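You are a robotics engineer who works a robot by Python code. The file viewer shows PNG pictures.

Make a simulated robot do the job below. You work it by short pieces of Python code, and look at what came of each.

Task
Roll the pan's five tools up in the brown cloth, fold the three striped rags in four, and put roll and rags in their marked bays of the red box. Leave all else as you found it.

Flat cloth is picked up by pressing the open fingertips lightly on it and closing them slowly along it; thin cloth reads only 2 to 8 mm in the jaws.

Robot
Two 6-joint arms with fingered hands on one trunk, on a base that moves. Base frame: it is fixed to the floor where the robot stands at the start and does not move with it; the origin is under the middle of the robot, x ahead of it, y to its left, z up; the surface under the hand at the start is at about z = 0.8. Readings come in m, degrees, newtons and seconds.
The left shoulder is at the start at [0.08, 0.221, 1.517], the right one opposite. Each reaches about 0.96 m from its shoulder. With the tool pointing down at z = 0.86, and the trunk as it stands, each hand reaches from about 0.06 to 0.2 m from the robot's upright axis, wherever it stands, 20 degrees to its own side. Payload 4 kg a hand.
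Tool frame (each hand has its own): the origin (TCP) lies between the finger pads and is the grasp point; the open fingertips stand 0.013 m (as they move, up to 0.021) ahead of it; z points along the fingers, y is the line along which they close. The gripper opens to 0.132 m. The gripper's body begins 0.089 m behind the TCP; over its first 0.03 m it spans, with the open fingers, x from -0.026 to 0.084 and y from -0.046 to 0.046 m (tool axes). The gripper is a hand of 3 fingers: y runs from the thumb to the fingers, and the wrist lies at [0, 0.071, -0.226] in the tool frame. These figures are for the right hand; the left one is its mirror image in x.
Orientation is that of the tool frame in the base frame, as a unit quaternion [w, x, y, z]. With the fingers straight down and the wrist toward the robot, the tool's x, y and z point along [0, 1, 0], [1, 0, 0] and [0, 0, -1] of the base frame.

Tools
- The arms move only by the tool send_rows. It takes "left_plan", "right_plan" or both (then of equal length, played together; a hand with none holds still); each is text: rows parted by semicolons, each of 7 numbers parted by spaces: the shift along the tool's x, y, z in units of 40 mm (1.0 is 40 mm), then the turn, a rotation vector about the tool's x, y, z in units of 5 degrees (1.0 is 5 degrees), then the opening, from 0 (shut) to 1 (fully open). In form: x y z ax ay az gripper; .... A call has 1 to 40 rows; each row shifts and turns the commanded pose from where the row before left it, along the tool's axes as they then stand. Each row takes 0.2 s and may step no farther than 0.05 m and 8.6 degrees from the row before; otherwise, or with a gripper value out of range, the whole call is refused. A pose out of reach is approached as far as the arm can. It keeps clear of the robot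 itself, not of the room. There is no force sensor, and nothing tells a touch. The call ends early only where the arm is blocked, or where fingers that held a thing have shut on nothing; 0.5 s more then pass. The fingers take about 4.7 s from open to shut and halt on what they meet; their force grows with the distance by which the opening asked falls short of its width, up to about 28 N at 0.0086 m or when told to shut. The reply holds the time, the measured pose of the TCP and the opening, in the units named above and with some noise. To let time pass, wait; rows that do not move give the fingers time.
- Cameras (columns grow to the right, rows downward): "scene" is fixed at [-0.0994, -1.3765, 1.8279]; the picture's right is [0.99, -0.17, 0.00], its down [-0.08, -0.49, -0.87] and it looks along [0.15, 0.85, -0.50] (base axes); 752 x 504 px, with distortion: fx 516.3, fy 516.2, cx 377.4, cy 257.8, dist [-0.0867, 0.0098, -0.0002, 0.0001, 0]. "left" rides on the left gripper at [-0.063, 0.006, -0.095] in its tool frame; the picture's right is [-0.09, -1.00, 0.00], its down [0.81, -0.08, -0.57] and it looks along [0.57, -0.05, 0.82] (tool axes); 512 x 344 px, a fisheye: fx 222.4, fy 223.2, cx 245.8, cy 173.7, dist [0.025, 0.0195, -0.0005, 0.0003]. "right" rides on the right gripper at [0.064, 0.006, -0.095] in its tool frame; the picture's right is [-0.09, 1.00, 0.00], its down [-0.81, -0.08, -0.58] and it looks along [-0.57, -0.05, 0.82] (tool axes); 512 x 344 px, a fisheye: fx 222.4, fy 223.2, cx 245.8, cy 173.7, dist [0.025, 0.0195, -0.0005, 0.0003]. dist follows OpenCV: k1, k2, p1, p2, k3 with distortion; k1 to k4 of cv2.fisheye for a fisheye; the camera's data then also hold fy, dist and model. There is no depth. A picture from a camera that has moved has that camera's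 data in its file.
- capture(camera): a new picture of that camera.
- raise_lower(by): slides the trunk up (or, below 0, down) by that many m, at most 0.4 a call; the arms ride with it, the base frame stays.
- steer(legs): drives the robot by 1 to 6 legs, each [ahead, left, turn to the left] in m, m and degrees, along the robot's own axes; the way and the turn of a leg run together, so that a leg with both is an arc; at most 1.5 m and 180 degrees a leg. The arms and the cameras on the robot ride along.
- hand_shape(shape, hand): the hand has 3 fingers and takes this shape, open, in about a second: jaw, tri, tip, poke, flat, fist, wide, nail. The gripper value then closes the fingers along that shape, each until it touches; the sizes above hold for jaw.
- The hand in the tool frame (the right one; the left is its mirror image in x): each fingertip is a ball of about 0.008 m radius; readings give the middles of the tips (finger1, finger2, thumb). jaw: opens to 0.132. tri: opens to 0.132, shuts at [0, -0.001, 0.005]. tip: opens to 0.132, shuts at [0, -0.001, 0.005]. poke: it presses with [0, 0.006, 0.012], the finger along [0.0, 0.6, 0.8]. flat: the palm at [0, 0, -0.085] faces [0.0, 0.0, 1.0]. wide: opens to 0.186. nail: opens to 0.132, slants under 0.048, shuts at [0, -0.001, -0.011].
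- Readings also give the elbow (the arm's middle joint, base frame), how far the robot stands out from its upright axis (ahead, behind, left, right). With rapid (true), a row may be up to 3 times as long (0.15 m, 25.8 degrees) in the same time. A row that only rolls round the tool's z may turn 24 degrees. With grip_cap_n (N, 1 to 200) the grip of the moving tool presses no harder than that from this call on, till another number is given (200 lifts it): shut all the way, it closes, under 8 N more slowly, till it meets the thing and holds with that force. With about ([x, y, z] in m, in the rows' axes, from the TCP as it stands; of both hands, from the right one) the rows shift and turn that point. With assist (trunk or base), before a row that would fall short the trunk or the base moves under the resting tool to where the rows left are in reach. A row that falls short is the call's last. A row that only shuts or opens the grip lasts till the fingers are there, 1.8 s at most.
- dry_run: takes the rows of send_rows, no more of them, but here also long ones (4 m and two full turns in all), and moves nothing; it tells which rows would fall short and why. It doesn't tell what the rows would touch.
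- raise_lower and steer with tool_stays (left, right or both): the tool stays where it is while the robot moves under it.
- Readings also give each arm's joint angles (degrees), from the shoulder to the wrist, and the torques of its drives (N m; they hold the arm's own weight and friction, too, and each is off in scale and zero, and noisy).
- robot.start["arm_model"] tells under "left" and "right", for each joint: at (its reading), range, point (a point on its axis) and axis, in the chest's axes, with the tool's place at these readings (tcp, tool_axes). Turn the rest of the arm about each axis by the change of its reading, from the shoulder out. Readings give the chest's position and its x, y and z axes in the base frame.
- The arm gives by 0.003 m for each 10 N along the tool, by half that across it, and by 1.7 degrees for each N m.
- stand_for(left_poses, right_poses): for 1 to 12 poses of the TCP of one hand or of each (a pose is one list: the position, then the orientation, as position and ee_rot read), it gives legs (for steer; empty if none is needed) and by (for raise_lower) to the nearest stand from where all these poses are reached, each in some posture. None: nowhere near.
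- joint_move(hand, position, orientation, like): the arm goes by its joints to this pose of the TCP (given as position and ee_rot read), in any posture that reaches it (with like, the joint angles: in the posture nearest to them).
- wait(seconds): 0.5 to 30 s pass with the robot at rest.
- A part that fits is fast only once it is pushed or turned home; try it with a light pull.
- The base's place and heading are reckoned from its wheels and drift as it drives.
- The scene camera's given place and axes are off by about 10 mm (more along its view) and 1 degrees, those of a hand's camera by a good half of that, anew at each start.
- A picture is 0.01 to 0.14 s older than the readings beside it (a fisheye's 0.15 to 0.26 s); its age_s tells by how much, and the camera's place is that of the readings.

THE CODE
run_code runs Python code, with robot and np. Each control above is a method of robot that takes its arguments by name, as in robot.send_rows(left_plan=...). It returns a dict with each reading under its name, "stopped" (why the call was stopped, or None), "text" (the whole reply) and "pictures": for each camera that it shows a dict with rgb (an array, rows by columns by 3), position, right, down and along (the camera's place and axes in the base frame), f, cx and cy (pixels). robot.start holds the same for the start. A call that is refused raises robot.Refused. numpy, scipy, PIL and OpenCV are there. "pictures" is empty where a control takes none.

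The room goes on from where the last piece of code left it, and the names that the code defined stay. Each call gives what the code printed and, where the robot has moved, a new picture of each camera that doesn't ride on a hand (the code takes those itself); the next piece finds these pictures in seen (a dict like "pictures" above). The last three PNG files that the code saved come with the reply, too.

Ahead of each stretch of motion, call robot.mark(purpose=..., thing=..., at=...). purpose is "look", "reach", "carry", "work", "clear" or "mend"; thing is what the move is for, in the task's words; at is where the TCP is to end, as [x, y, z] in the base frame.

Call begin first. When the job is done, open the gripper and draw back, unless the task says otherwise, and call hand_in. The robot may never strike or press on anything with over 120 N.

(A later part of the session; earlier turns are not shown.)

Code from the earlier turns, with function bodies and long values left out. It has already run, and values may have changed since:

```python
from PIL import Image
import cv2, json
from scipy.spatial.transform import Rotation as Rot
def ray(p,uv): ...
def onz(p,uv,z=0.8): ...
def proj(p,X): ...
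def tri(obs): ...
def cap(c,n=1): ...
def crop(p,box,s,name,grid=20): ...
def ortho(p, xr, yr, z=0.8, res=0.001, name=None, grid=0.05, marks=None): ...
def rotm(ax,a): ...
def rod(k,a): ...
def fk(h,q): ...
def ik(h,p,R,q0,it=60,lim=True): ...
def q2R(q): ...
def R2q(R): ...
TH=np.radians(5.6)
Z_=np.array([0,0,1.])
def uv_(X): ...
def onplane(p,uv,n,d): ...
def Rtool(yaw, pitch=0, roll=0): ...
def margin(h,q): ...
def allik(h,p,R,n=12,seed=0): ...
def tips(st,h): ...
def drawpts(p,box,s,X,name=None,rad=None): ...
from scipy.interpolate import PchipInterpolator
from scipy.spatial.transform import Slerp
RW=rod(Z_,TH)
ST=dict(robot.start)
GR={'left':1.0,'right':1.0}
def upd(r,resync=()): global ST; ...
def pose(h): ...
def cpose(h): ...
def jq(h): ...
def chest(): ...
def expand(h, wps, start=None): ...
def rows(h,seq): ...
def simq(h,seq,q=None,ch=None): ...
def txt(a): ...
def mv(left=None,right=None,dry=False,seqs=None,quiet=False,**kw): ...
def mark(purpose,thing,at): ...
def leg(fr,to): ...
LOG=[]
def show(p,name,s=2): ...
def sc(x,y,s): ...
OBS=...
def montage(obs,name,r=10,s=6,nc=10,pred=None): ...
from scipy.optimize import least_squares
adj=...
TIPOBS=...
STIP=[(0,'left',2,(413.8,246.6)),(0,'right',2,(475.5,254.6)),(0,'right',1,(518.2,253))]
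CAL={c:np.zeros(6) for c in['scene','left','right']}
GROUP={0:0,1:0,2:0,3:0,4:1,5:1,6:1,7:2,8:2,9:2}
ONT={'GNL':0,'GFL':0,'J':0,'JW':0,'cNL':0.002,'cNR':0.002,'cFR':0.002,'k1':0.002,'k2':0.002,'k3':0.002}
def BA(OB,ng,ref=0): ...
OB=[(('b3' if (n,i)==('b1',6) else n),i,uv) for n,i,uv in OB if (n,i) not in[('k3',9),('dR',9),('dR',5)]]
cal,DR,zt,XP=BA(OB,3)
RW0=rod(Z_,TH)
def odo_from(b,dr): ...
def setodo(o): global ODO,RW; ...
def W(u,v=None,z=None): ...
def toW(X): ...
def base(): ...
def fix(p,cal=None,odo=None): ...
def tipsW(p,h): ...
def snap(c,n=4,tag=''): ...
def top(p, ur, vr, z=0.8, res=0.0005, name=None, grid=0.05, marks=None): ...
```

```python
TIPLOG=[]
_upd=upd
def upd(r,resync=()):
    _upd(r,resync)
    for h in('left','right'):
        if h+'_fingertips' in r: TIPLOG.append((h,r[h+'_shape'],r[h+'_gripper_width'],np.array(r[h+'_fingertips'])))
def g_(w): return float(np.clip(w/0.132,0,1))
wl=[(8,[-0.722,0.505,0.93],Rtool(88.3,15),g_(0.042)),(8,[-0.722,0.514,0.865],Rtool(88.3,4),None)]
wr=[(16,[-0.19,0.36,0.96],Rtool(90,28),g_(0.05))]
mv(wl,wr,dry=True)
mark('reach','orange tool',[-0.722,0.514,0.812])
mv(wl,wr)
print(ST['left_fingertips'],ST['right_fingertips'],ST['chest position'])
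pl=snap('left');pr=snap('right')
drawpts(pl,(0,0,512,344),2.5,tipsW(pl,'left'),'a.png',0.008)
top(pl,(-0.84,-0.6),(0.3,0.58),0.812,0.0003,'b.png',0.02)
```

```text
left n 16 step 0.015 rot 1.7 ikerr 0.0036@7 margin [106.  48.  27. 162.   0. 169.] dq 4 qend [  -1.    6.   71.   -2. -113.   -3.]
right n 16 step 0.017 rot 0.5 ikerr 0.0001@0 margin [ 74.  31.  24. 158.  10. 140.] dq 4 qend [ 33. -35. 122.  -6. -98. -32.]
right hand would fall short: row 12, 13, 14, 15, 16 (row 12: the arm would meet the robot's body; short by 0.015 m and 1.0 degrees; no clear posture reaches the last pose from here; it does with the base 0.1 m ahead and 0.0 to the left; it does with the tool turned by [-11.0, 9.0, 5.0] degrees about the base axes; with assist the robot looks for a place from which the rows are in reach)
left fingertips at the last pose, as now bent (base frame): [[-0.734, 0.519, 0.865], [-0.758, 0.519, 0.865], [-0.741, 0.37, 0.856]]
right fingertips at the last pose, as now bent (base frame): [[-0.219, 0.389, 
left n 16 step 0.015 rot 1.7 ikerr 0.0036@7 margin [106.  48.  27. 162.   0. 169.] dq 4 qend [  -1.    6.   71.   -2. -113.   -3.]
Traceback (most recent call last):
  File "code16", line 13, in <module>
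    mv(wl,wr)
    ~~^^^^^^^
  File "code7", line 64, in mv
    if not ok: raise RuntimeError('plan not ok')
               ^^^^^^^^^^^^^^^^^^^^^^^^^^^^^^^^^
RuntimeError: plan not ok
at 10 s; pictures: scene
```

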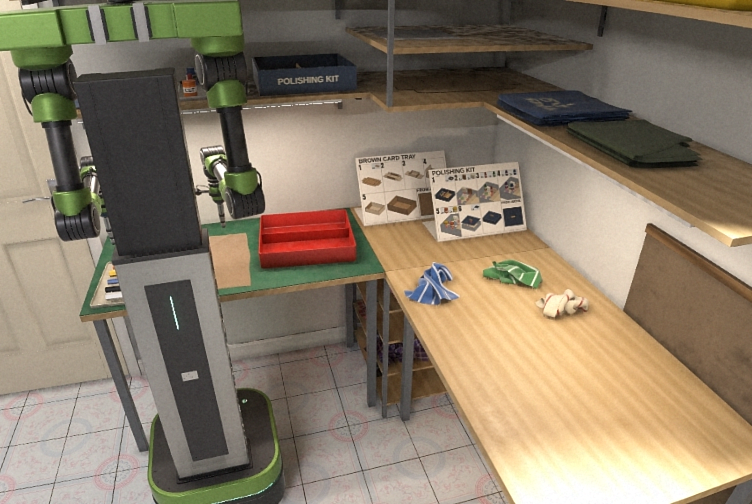

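```python
_mv=mv
def mv(left=None,right=None,dry=False,seqs=None,force=False,**kw):
    S=seqs or {h:expand(h,w) for h,w in (('left',left),('right',right)) if w}
    n=max(len(s) for s in S.values())
    for h in S: S[h]=S[h]+[S[h][-1]]*(n-len(S[h]))
    k=int(np.ceil(n/40));sub=list(range(k-1,n,k));sub[-1]=n-1
    t=robot.dry_run(**{h+'_plan':txt(rows(h,[S[h][i] for i in sub])) for h in S})['text']
    if 'fall short' in t and 'would fall short' in t:
        print('DRY:',[l[:330] for l in t.split('\n') if 'short' in l])
        if not dry and not force: raise RuntimeError('dry run')
    if dry:
        for h in S:
            Q,E=simq(h,S[h]);A=rows(h,S[h]);mg=np.array([margin(h,q) for q in Q])
            print(h,'n',n,'step %.3f rot %.1f'%(np.linalg.norm(A[:,:3],axis=1).max()*0.04,np.linalg.norm(A[:,3:6],axis=1).max()*5),'ikerr %.4f@%d'%(E.max(),E.argmax()),'margin',mg.min(0).round(),'dq %.0f'%np.abs(np.diff(np.r_[[jq(h)],Q],axis=0)).max(),'qend',Q[-1].round())
        return S
    return _mv(seqs=S,**kw)
wl=[(8,[-0.722,0.505,0.92],Rtool(88.3,17),g_(0.042)),(8,[-0.722,0.514,0.862],Rtool(88.3,4),None)]
wr=[(16,[-0.19,0.47,0.98],Rtool(90,30),g_(0.05))]
mv(wl,wr,dry=True)
mark('reach','orange tool',[-0.722,0.514,0.812])
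mv(wl,wr)
print(ST['left_fingertips'],ST['right_fingertips'],ST['chest position'])
pl=snap('left');pr=snap('right')
drawpts(pl,(0,0,512,344),2.5,tipsW(pl,'left'),'a.png',0.008)
top(pl,(-0.84,-0.6),(0.3,0.58),0.812,0.0003,'b.png',0.02)
```

```text
left n 16 step 0.017 rot 1.6 ikerr 0.0000@15 margin [106.  47.  27. 162.   1. 169.] dq 4 qend [  -1.    6.   70.   -2. -112.   -3.]
right n 16 step 0.013 rot 0.4 ikerr 0.0001@15 margin [ 86.  45.  27. 160.   9. 152.] dq 3 qend [  21.  -20.  116.   -4. -106.  -20.]
left t 14.6 at [-0.723  0.513  0.862] err mm [-0.8 -0.6  0. ] deg 0.3 w 0.0413 q [  -1.    6.   71.   -1. -113.   -2.]
right t 14.6 at [-0.192  0.469  0.981] err mm [-1.6 -0.5  0.8] deg 0.2 w 0.0491 q [  22.  -21.  117.   -4. -106.  -21.]
[[-0.0122, 0.0286, 0.0041], [0.0122, 0.0291, 0.005], [-0.0004, -0.0299, 0.0037]] [[0.0119, 0.0333, 0.0043], [-0.0121, 0.0335, 0.0049], [-0.0002, -0.0343, 0.0049]] [-0.4901, 0.044, 1.5766]
at 15 s; pictures: scene, a.png, b.png
```

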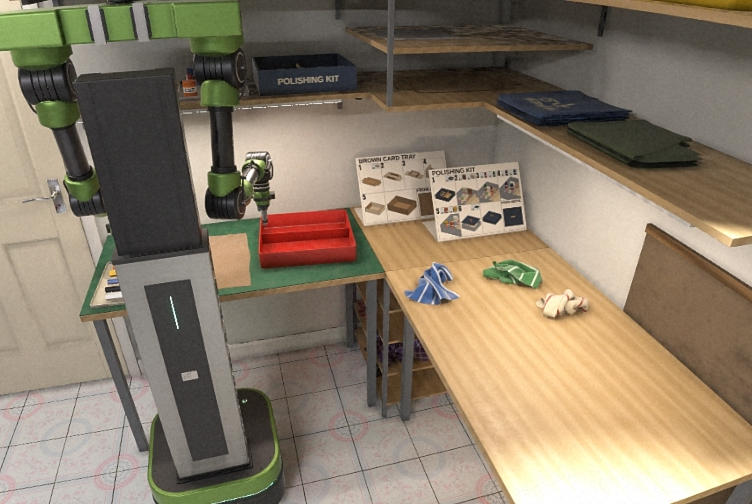

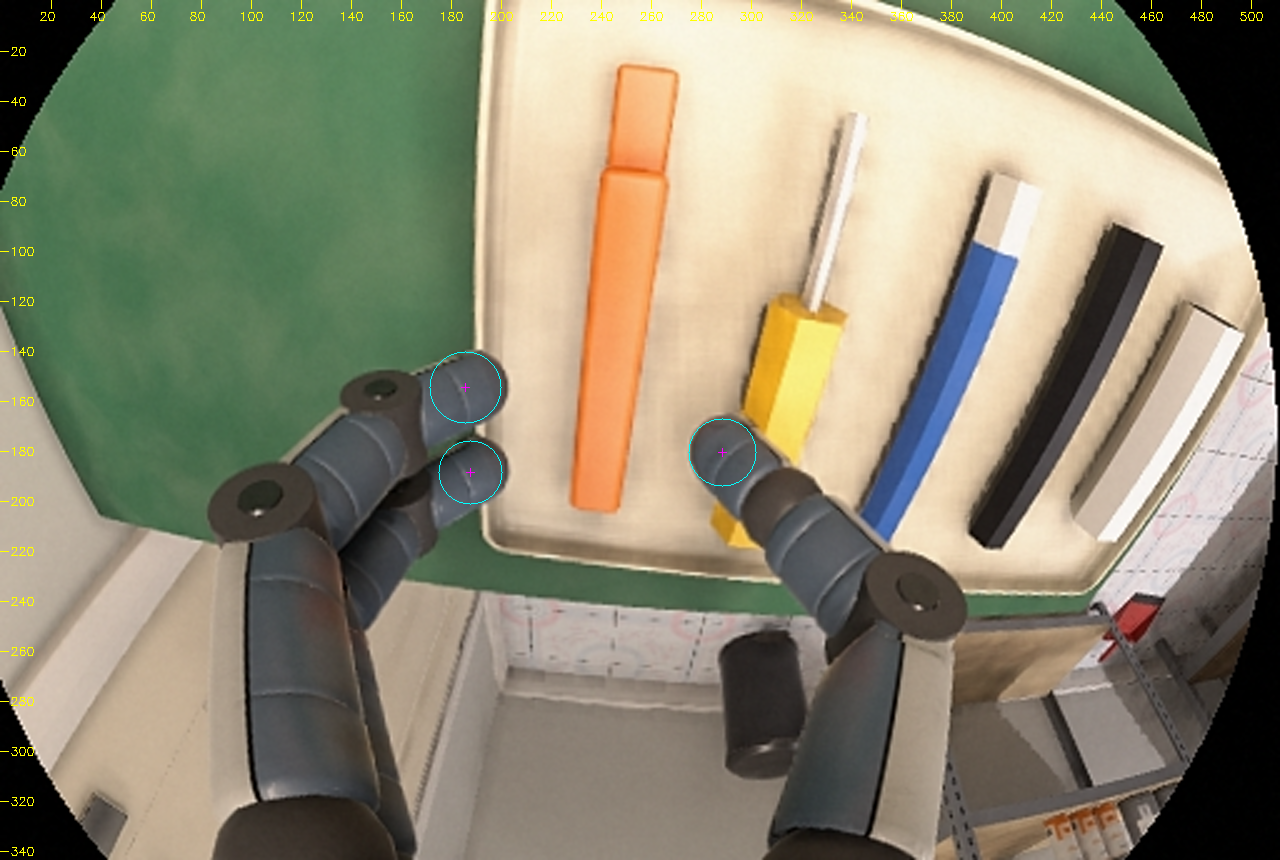

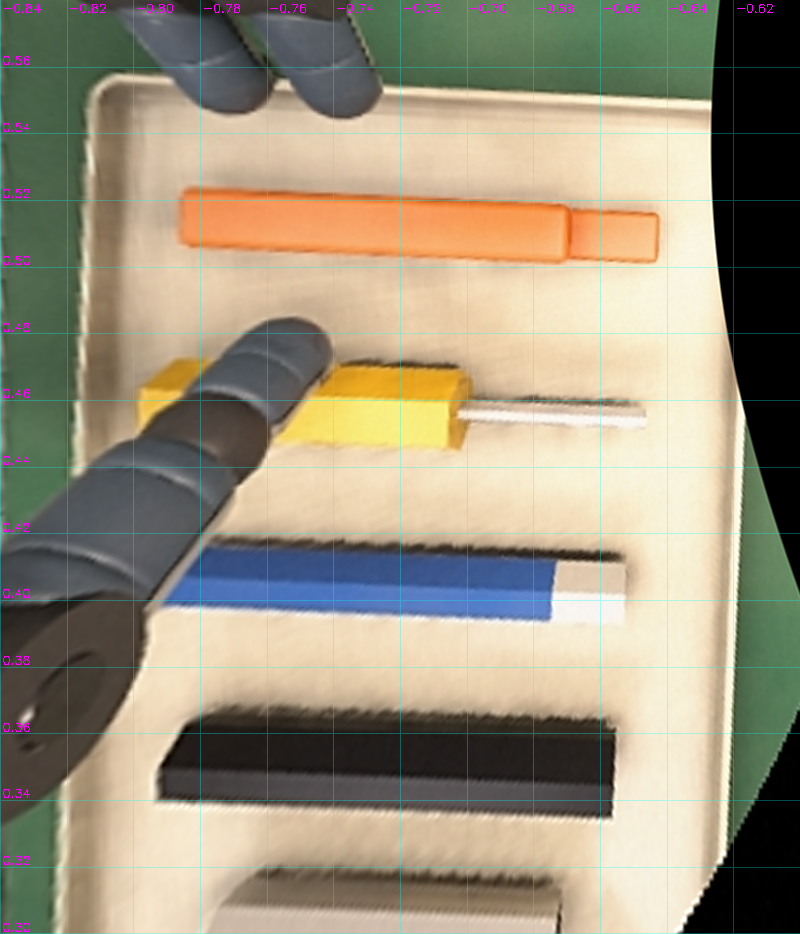

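```python
def trimap(*a):
    return tri([(p,proj(p,X)[0]) for p,X in a])
p8=fix(LOG[8]);p10=fix(LOG[10])
for n,a,b in [('or L far',(-0.784,0.5243),(-0.786,0.5235)),('or tip far',(-0.643,0.5155),(-0.6425,0.516)),('or step far',(-0.670,0.5195),(-0.669,0.5185)),('black R near',(-0.6557,0.3405),(-0.6565,0.335)),('shaft tip',(-0.646,0.456),(-0.6465,0.4545)),('blue step near',(-0.6735,0.3955),(-0.6748,0.3938)),('yel R near',(-0.7015,0.447),(-0.706,0.4455)),('pan FL',(-0.809,0.556),(-0.810,0.556))]:
    print(n,trimap((p8,[*a,0.815]),(p10,[*b,0.812])))
print('white top R far',tri([(p8,sc(1114,273,2.5)),(p10,sc(1218,316,2.5))]))
print('white top R near',tri([(p8,sc(1138,287,2.5)),(p10,sc(1243,334,2.5))]))
print('white bot R far',tri([(p8,sc(1097,265,2.5)),(p10,sc(1187,301,2.5))]))
a=crop(p8,(380,90,470,190),8,'t.jpg',10);b=crop(p10,(420,110,510,210),8,'t.jpg',10);Image.fromarray(np.hstack([a,b])).save('a.png')
```

```text
or L far (array([-0.783,  0.524,  0.815]), [array([ 0.4, -0.1]), array([-0.6,  0.4])])
or tip far (array([-0.643,  0.516,  0.814]), [array([ 0. , -0.1]), array([0. , 0.3])])
or step far (array([-0.669,  0.518,  0.818]), [array([ 0.3, -0.6]), array([-0.4,  1.2])])
black R near (array([-0.656,  0.341,  0.817]), [array([-0.1,  0.2]), array([ 0.1, -0.3])])
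shaft tip (array([-0.646,  0.456,  0.816]), [array([-0. ,  0.2]), array([ 0.1, -0.4])])
blue step near (array([-0.674,  0.396,  0.814]), [array([-0.1,  0.3]), array([ 0.2, -0.5])])
yel R near (array([-0.702,  0.447,  0.817]), [array([-0.7,  0.9]), array([ 1. , -1.8])])
pan FL (array([-0.81 ,  0.557,  0.812]), [array([ 0.4, -0.1]), array([-0.6,  0.3])])
white top R far (array([-0.672,  0.301,  0.82 ]), [array([ 0.1, -0.1]), array([-0.1,  0.2])])
white top R near (array([-0.673,  0.289,  0.826]), [array([-0.2,  0.4]), array([ 0.3, -0.5])])
white bot R far (array([-0.673,  0.306,  0.808]), [array([ 0.1, -0.3]), array([-0.2,  0.3])])
at 15 s; pictures: a.png
```

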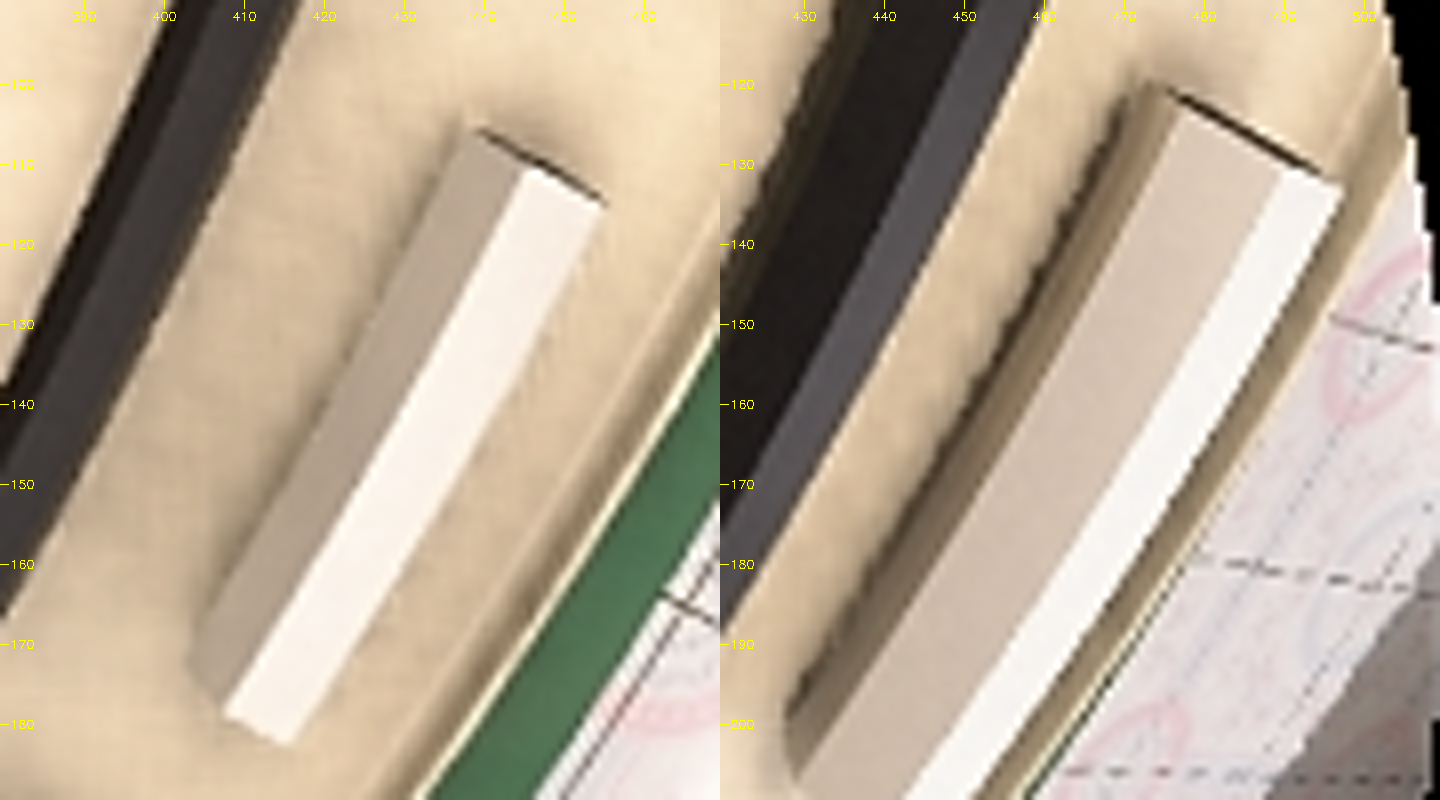

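```python
for a,b in [((439,105.5),(477.3,122.3)),((445.5,110.3),(489.5,130)),((455.3,114.8),(497.3,133))]:
    print(tri([(p8,a),(p10,b)]),onplane(p10,[b],np.array([1.,0,0]),-0.673))
print(onplane(p10,[(473,119)],np.array([1.,0,0]),-0.673))
a=top(p8,(-0.81,-0.63),(0.26,0.54),0.819,0.0003,None,0.01);b=top(p10,(-0.81,-0.63),(0.26,0.54),0.819,0.0003,None,0.01);Image.fromarray(np.hstack([a,b])).save('a.png')
```

```text
(array([-0.672,  0.307,  0.814]), [array([-0.1,  0.2]), array([ 0.1, -0.2])]) [[-0.673  0.303  0.81 ]]
(array([-0.673,  0.302,  0.826]), [array([-0. ,  0.1]), array([ 0.1, -0.1])]) [[-0.673  0.303  0.827]]
(array([-0.673,  0.288,  0.826]), [array([-0.1,  0.2]), array([ 0.1, -0.3])]) [[-0.673  0.29   0.827]]
[[-0.673  0.298  0.8  ]]
at 15 s; pictures: a.png
```

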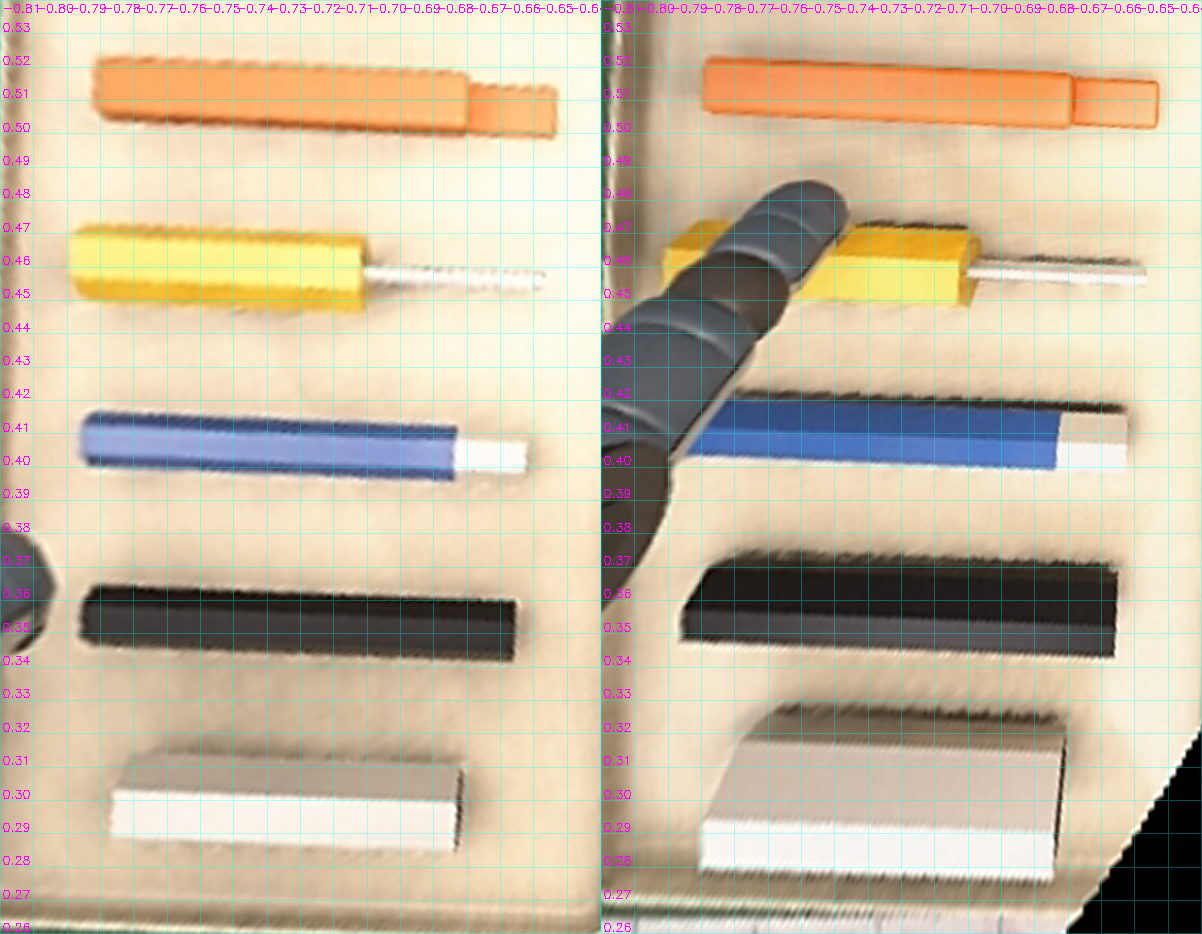

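```python
def width(h): return ST[h+'_gripper_width']
pk=np.array([-0.716,0.512,0.8162])
mark('reach','orange tool',pk)
mv([(4,pk,Rtool(88.3,0),None),(1,None,None,0.0)],grip_cap_n=10)
print(ST['left_fingertips'])
if 0.010<width('left')<0.024:
    pl_=np.array([-0.412,0.428,0.8168])
    mark('carry','orange tool',pl_)
    mv([(3,[-0.712,0.51,0.85],Rtool(88.3,4),None),(9,[-0.43,0.432,0.85],Rtool(90,5),None),(4,pl_,Rtool(90,0),None)])
    pl=snap('left');show(pl,'a.png',2);top(pl,(-0.6,-0.25),(0.24,0.62),0.802,0.0005,'b.png')
```

```text
left t 17.6 at [-0.716  0.512  0.817] err mm [-0.2 -0.5  1.2] deg 0.3 w 0.0164 q [  -2.   12.   54.   -1. -106.   -1.]
[[-0.0117, 0.0143, 0.0056], [0.012, 0.0141, 0.005], [0.0003, -0.0171, 0.0036]]
left t 21.5 at [-0.412  0.427  0.818] err mm [ 0.  -0.9  0.9] deg 0.1 w 0.016 q [-45.  20.  43.  26. -93.  37.]
at 22 s; pictures: scene, a.png, b.png
```

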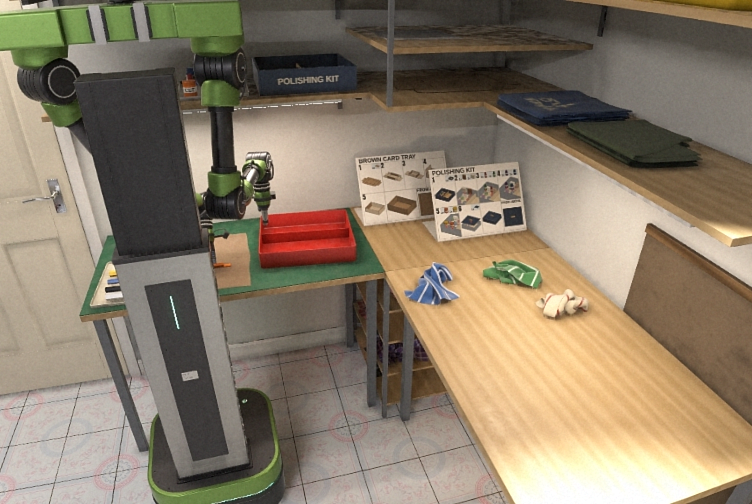

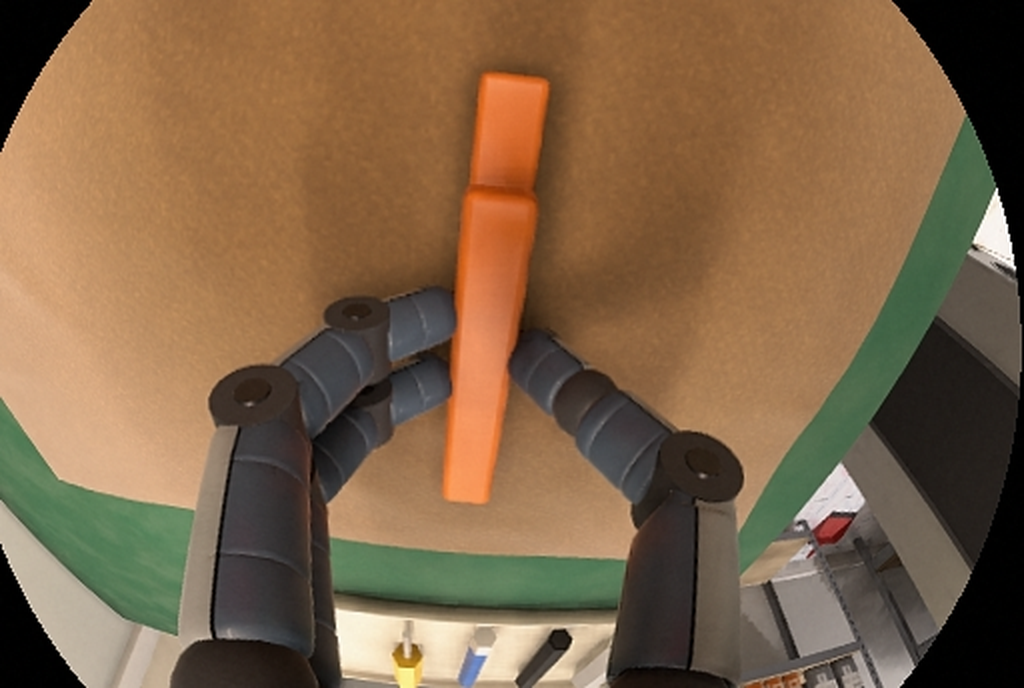

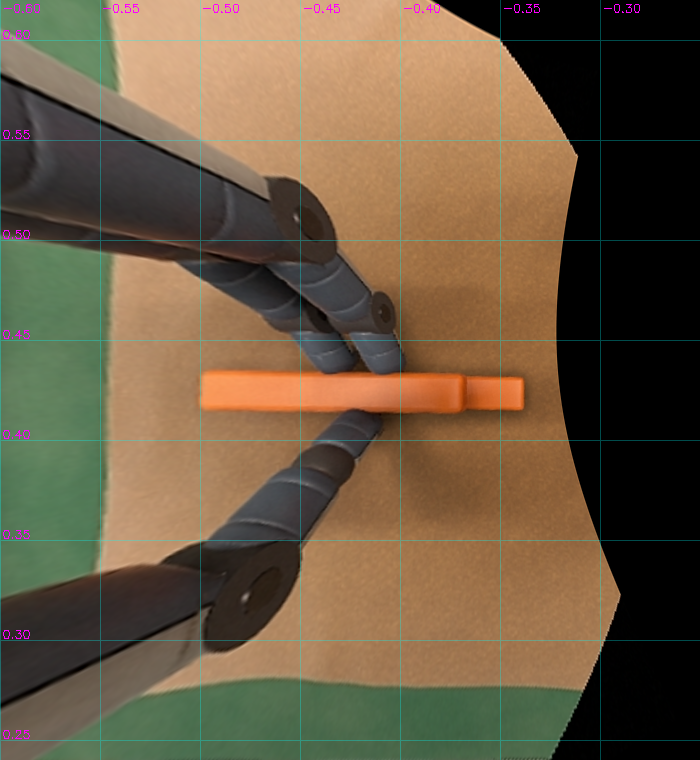

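```python
mark('reach','white tool',[-0.725,0.297,0.817])
mv([(2,None,None,g_(0.036)),(3,[-0.418,0.426,0.85],Rtool(90,4),None),(10,[-0.725,0.298,0.855],Rtool(88.3,4),None)])
pl=snap('left');show(pl,'a.png',2);top(pl,(-0.81,-0.63),(0.24,0.5),0.814,0.0003,'b.png',0.01)
```

```text
left n 15 step 0.055 rot 1.3 ikerr 0.0001@5 margin [ 62.  40.  39. 138.   6. 130.] dq 15 qend [   1.  -26.   99.   -3. -109.   -4.]
Traceback (most recent call last):
  File "code21", line 3, in <module>
    mv([(2,None,None,g_(0.036)),(3,[-0.418,0.426,0.85],Rtool(90,4),None),(10,[-0.725,0.298,0.855],Rtool(88.3,4),None)])
    ~~^^^^^^^^^^^^^^^^^^^^^^^^^^^^^^^^^^^^^^^^^^^^^^^^^^^^^^^^^^^^^^^^^^^^^^^^^^^^^^^^^^^^^^^^^^^^^^^^^^^^^^^^^^^^^^^^^
  File "code17", line 17, in mv
    return _mv(seqs=S,**kw)
  File "code7", line 64, in mv
    if not ok: raise RuntimeError('plan not ok')
               ^^^^^^^^^^^^^^^^^^^^^^^^^^^^^^^^^
RuntimeError: plan not ok
at 22 s; pictures: scene
```

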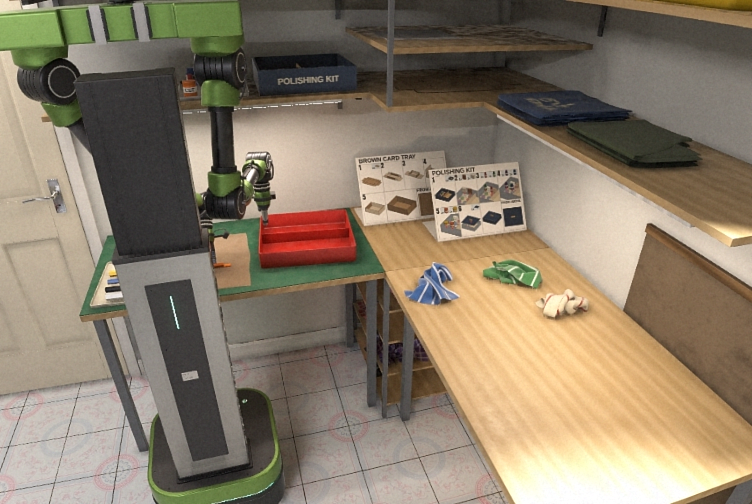

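```python
from scipy.interpolate import CubicHermiteSpline
def expand(h,wps,start=None):
    p0,R0=cpose(h) if start is None else start[:2]; g0=GR[h] if start is None else start[2]
    T=[0];Ps=[p0];Rs=[R0];G=[]
    for n,p,R,g in wps:
        T.append(T[-1]+n);Ps.append(Ps[-1] if p is None else np.array(p,float));Rs.append(Rs[-1] if R is None else R)
        if g is not None:g0=g
        G+=[g0]*n
    t=np.arange(1,T[-1]+1);Ps=np.array(Ps);T=np.array(T,float)
    D=PchipInterpolator(T,Ps).derivative()(T)
    D[0]=0.5*(Ps[1]-Ps[0])/(T[1]-T[0]);D[-1]=0.4*(Ps[-1]-Ps[-2])/(T[-1]-T[-2])
    PP=CubicHermiteSpline(T,Ps,D)(t)
    RR=Slerp(T,Rot.from_matrix(np.array(Rs)))(t).as_matrix()
    return [(PP[i],RR[i],G[i]) for i in range(len(t))]
mark('reach','white tool',[-0.725,0.297,0.817])
mv([(2,None,None,g_(0.036)),(3,[-0.418,0.426,0.85],Rtool(90,4),None),(10,[-0.725,0.298,0.855],Rtool(88.3,4),None)])
pl=snap('left');show(pl,'a.png',2);top(pl,(-0.81,-0.63),(0.24,0.5),0.814,0.0003,'b.png',0.01)
```

```text
left t 26.9 at [-0.726  0.298  0.855] err mm [-1.3 -0.4  0.1] deg 0.3 w 0.0359 q [   1.  -26.   99.   -2. -109.   -4.]
at 27 s; pictures: scene, a.png, b.png
```

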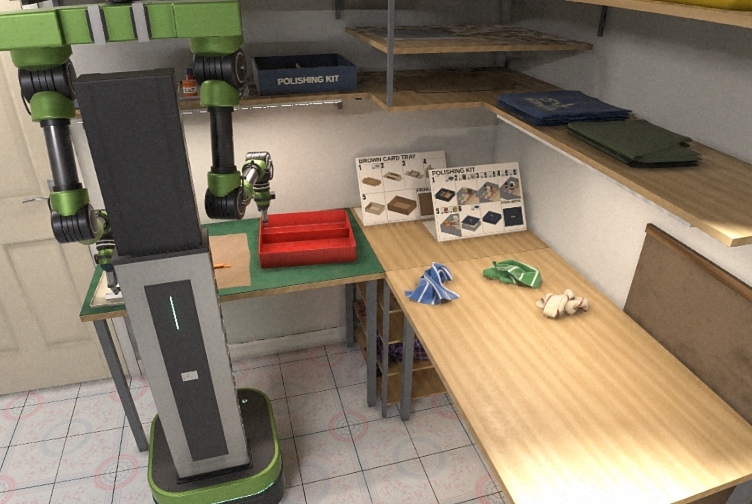

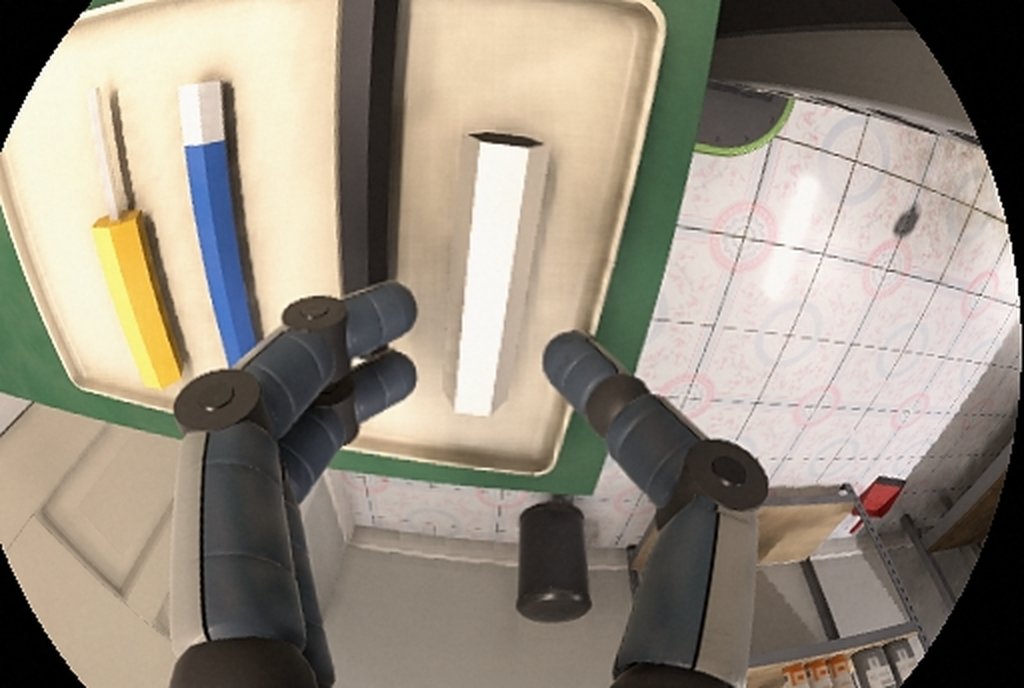

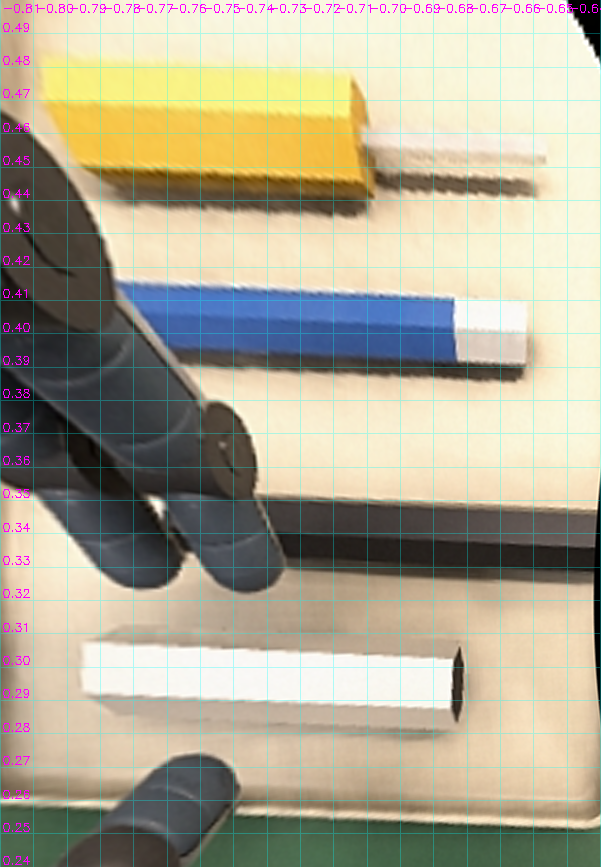

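```python
pl=snap('left',6);ps=snap('scene',8)
q=dict(pl);q['rgb']=(255*(pl['rgb']/255.)**0.6).astype(np.uint8)
crop(q,(60,0,340,240),4,'a.png')
a=crop(ps,(80,240,180,320),7,'t.jpg');b=crop(LOG[7],(80,240,180,320),7,'t.jpg');Image.fromarray(np.hstack([a,b])).save('b.png')
print(pl['position'],proj(pl,[[-0.656,0.35,0.818],[-0.787,0.354,0.818],[-0.72,0.352,0.818]]))
```

```text
[-0.652  0.291  0.952] [[162.041  40.596]
 [174.129 204.343]
 [165.995 134.803]]
at 27 s; pictures: a.png, b.png
```

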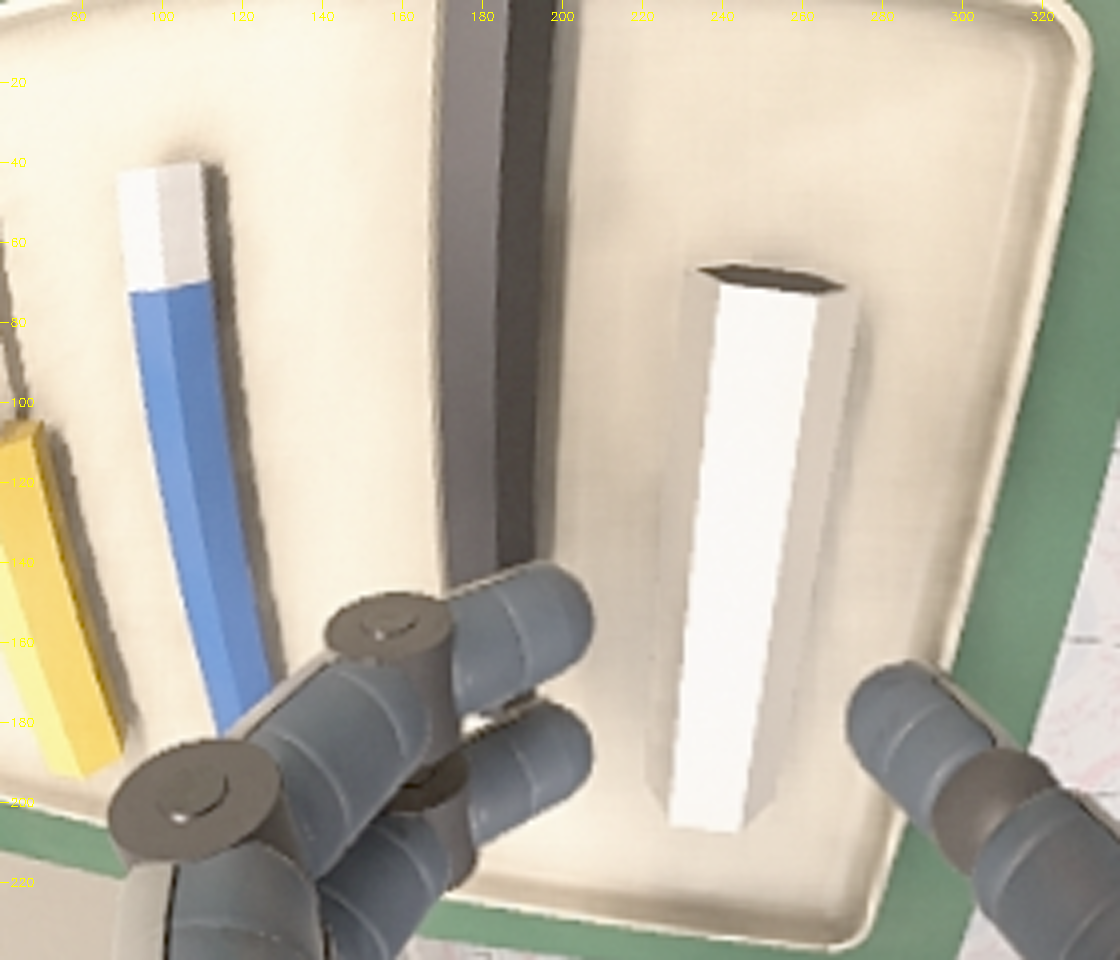

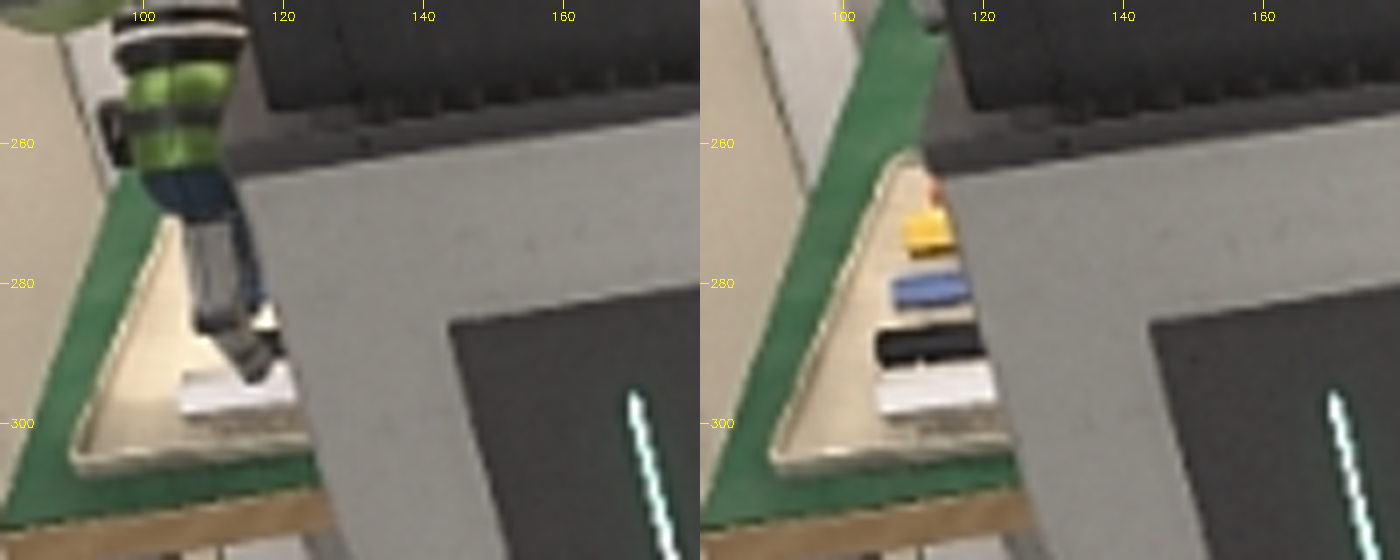

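```python
print([(p['id'],p['cam'],p['st']['t']) for p in LOG[8:]])
a=top(fix(LOG[12]),(-0.85,-0.55),(0.24,0.58),0.816,0.0005,None,0.02);b=top(pl,(-0.85,-0.55),(0.24,0.58),0.816,0.0005,None,0.02);Image.fromarray(np.hstack([a,b])).save('a.png')
```

```text
[(8, 'left', 10.2), (9, 'right', 10.2), (10, 'left', 14.6), (11, 'right', 14.6), (12, 'left', 21.5), (13, 'left', 26.9), (14, 'left', 26.9), (15, 'scene', 26.9)]
at 27 s; pictures: a.png
```

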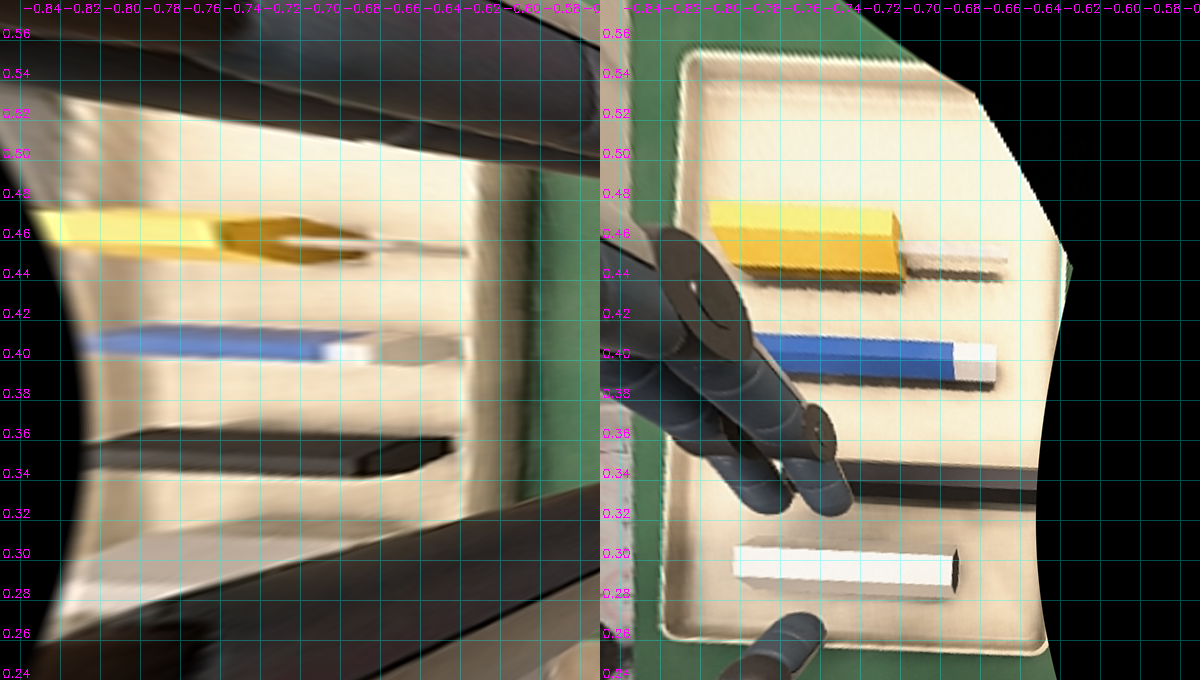

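```python
pk=np.array([-0.725,0.2962,0.8175])
mark('reach','white tool',pk)
mv([(4,pk,Rtool(88.3,0),g_(0.033)),(1,None,None,0.0)])
print(ST['left_fingertips'])
if 0.018<width('left')<0.032:
    pl_=np.array([-0.41,0.402,0.845])
    mark('carry','white tool',pl_)
    mv([(3,[-0.72,0.298,0.855],Rtool(88.3,4),None),(11,pl_+[0,0,0.005],Rtool(90,5),None)])
    pl=snap('left');show(pl,'a.png',2);top(pl,(-0.8,-0.3),(0.24,0.52),0.815,0.0005,'b.png',0.02)
```

```text
left t 29.0 at [-0.726  0.296  0.818] err mm [-1.   0.1  0.6] deg 0.3 w 0.023 q [   0.  -21.   88.   -2. -107.   -3.]
[[-0.0116, 0.0177, 0.0057], [0.0113, 0.0167, 0.005], [0.0002, -0.0209, 0.0043]]
left t 33.0 at [-0.411  0.401  0.85 ] err mm [-1.2 -0.5  0.4] deg 0.3 w 0.0226 q [-49.   9.  65.  25. -99.  45.]
at 33 s; pictures: scene, a.png, b.png
```

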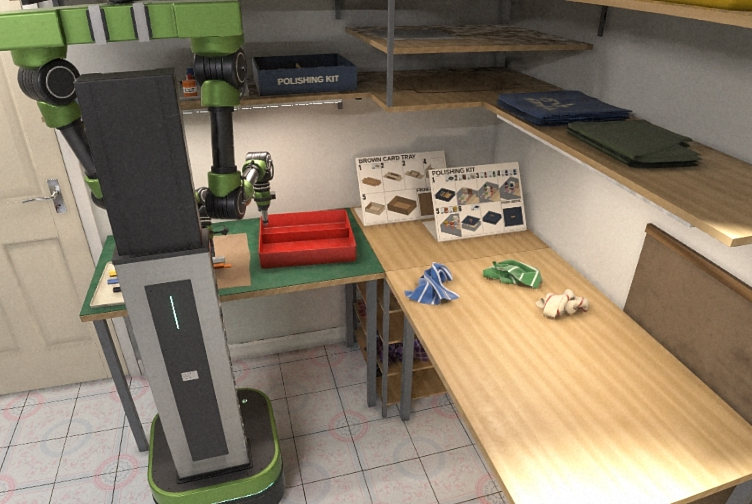

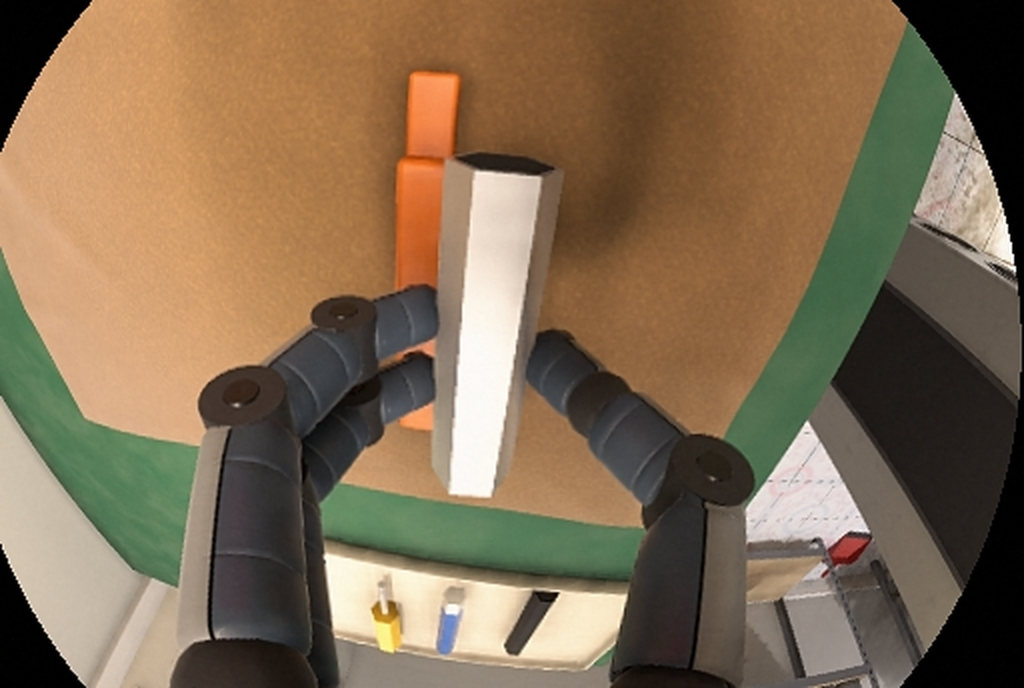

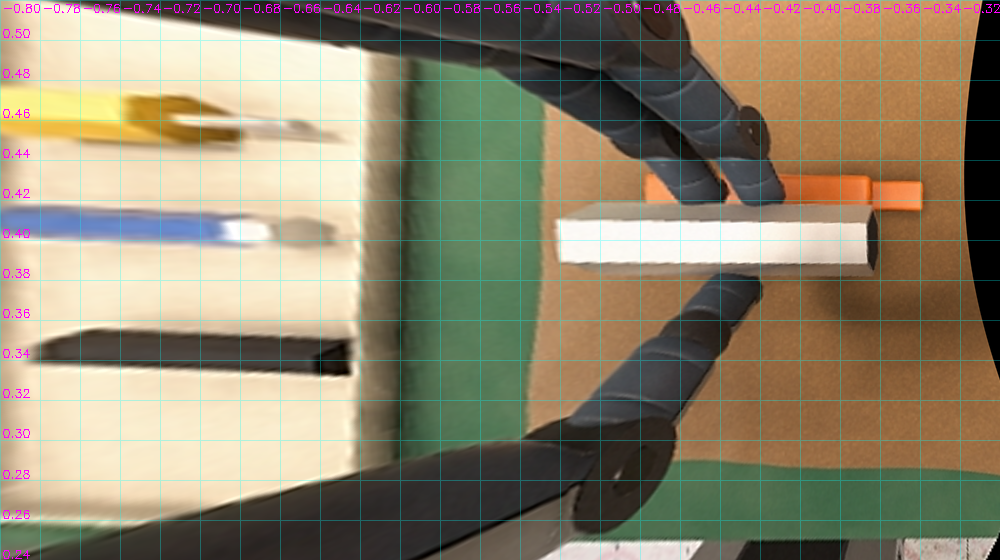

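```python
pl_=np.array([-0.41,0.4025,0.8255])
mark('carry','white tool',pl_)
mv([(3,pl_,Rtool(90,12),None),(2,None,None,g_(0.038))])
mark('reach','yellow screwdriver',[-0.735,0.4595,0.8165])
mv([(3,[-0.415,0.404,0.858],Rtool(90,7),None)],quiet=True)
pa=snap('left')
mv([(10,[-0.735,0.4595,0.856],Rtool(88.3,5),None)])
pl=snap('left');show(pa,'a.png',2);top(pl,(-0.81,-0.6),(0.3,0.52),0.8125,0.0003,'b.png',0.01)
```

```text
left t 34.8 at [-0.411  0.402  0.826] err mm [-1.  -0.8  0.6] deg 0.3 w 0.0382 q [-52.   8.  63.  21. -90.  46.]
left t 39.1 at [-0.737  0.459  0.856] err mm [-1.9 -0.4  0.3] deg 0.1 w 0.0382 q [   1.   -4.   81.   -3. -112.   -5.]
at 39 s; pictures: scene, a.png, b.png
```

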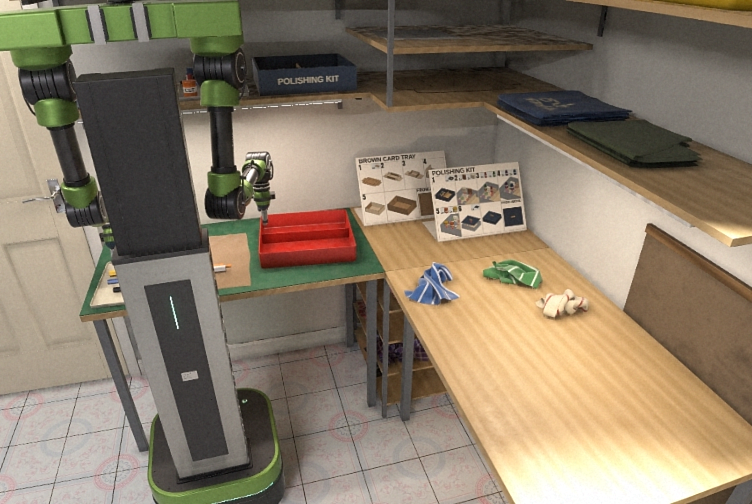

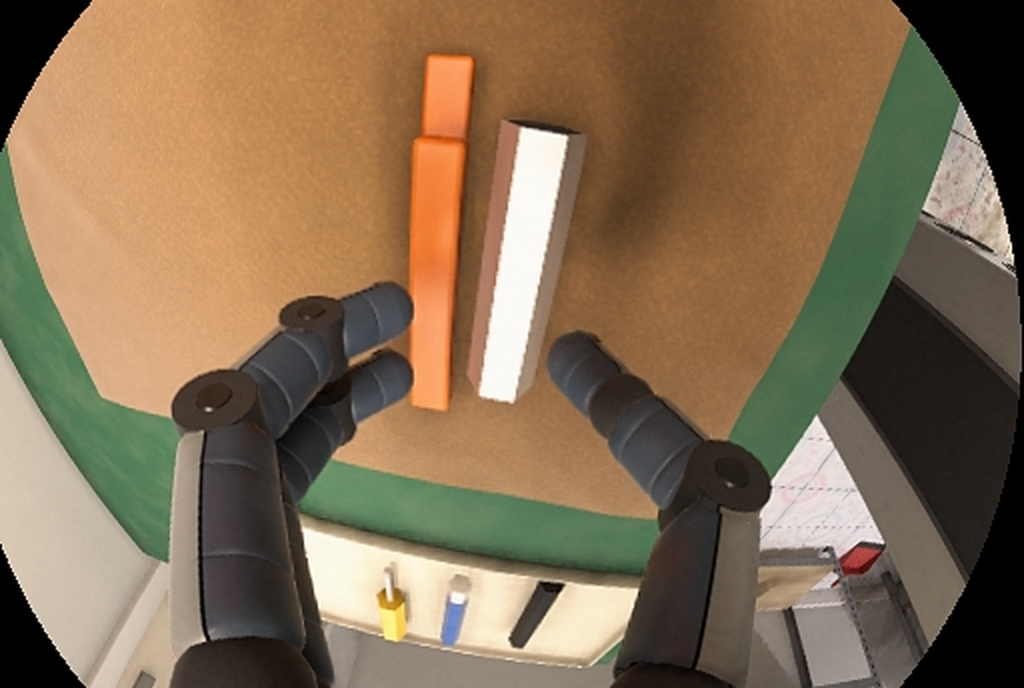

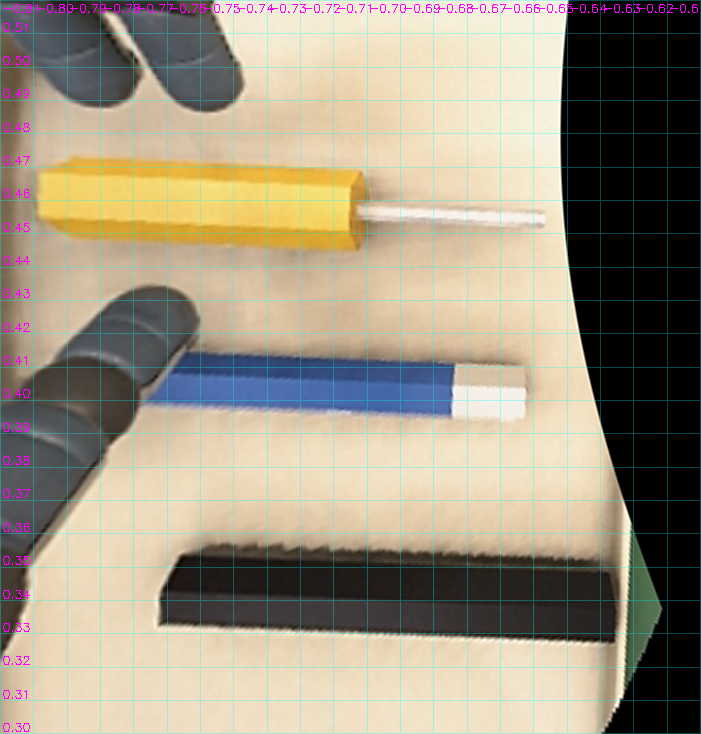

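```python
pk=np.array([-0.735,0.459,0.8162])
mark('reach','yellow screwdriver',pk)
mv([(4,pk,Rtool(88.3,0),None),(1,None,None,0.0)])
if 0.015<width('left')<0.028:
    pl_=np.array([-0.427,0.4465,0.8258])
    mark('carry','yellow screwdriver',pl_)
    mv([(3,[-0.73,0.459,0.855],Rtool(88.3,5),None),(10,pl_+[-0.008,0,0.032],Rtool(90,3),None),(4,pl_,Rtool(90,-8),None),(2,None,None,g_(0.032))])
    mark('reach','blue tool',[-0.722,0.404,0.816])
    mv([(3,[-0.43,0.446,0.858],Rtool(90,3),None)],quiet=True)
    pa=snap('left')
    mv([(10,[-0.721,0.404,0.856],Rtool(88.3,5),None)])
    pl=snap('left');top(pa,(-0.56,-0.3),(0.34,0.52),0.815,0.0003,'a.png',0.01);top(pl,(-0.81,-0.6),(0.3,0.48),0.81,0.0003,'b.png',0.01)
```

```text
left t 41.9 at [-0.736  0.458  0.818] err mm [-1.4 -0.9  1.6] deg 0.3 w 0.0215 q [   1.    3.   66.   -3. -109.   -5.]
left t 46.7 at [-0.428  0.446  0.827] err mm [-0.6 -1.   1. ] deg 0.2 w 0.0324 q [-39.  29.  27.  27. -96.  30.]
left t 50.6 at [-0.722  0.403  0.857] err mm [-1.3 -0.9  0.5] deg 0.4 w 0.0324 q [  -1.  -12.   89.   -2. -112.   -3.]
at 51 s; pictures: scene, a.png, b.png
```

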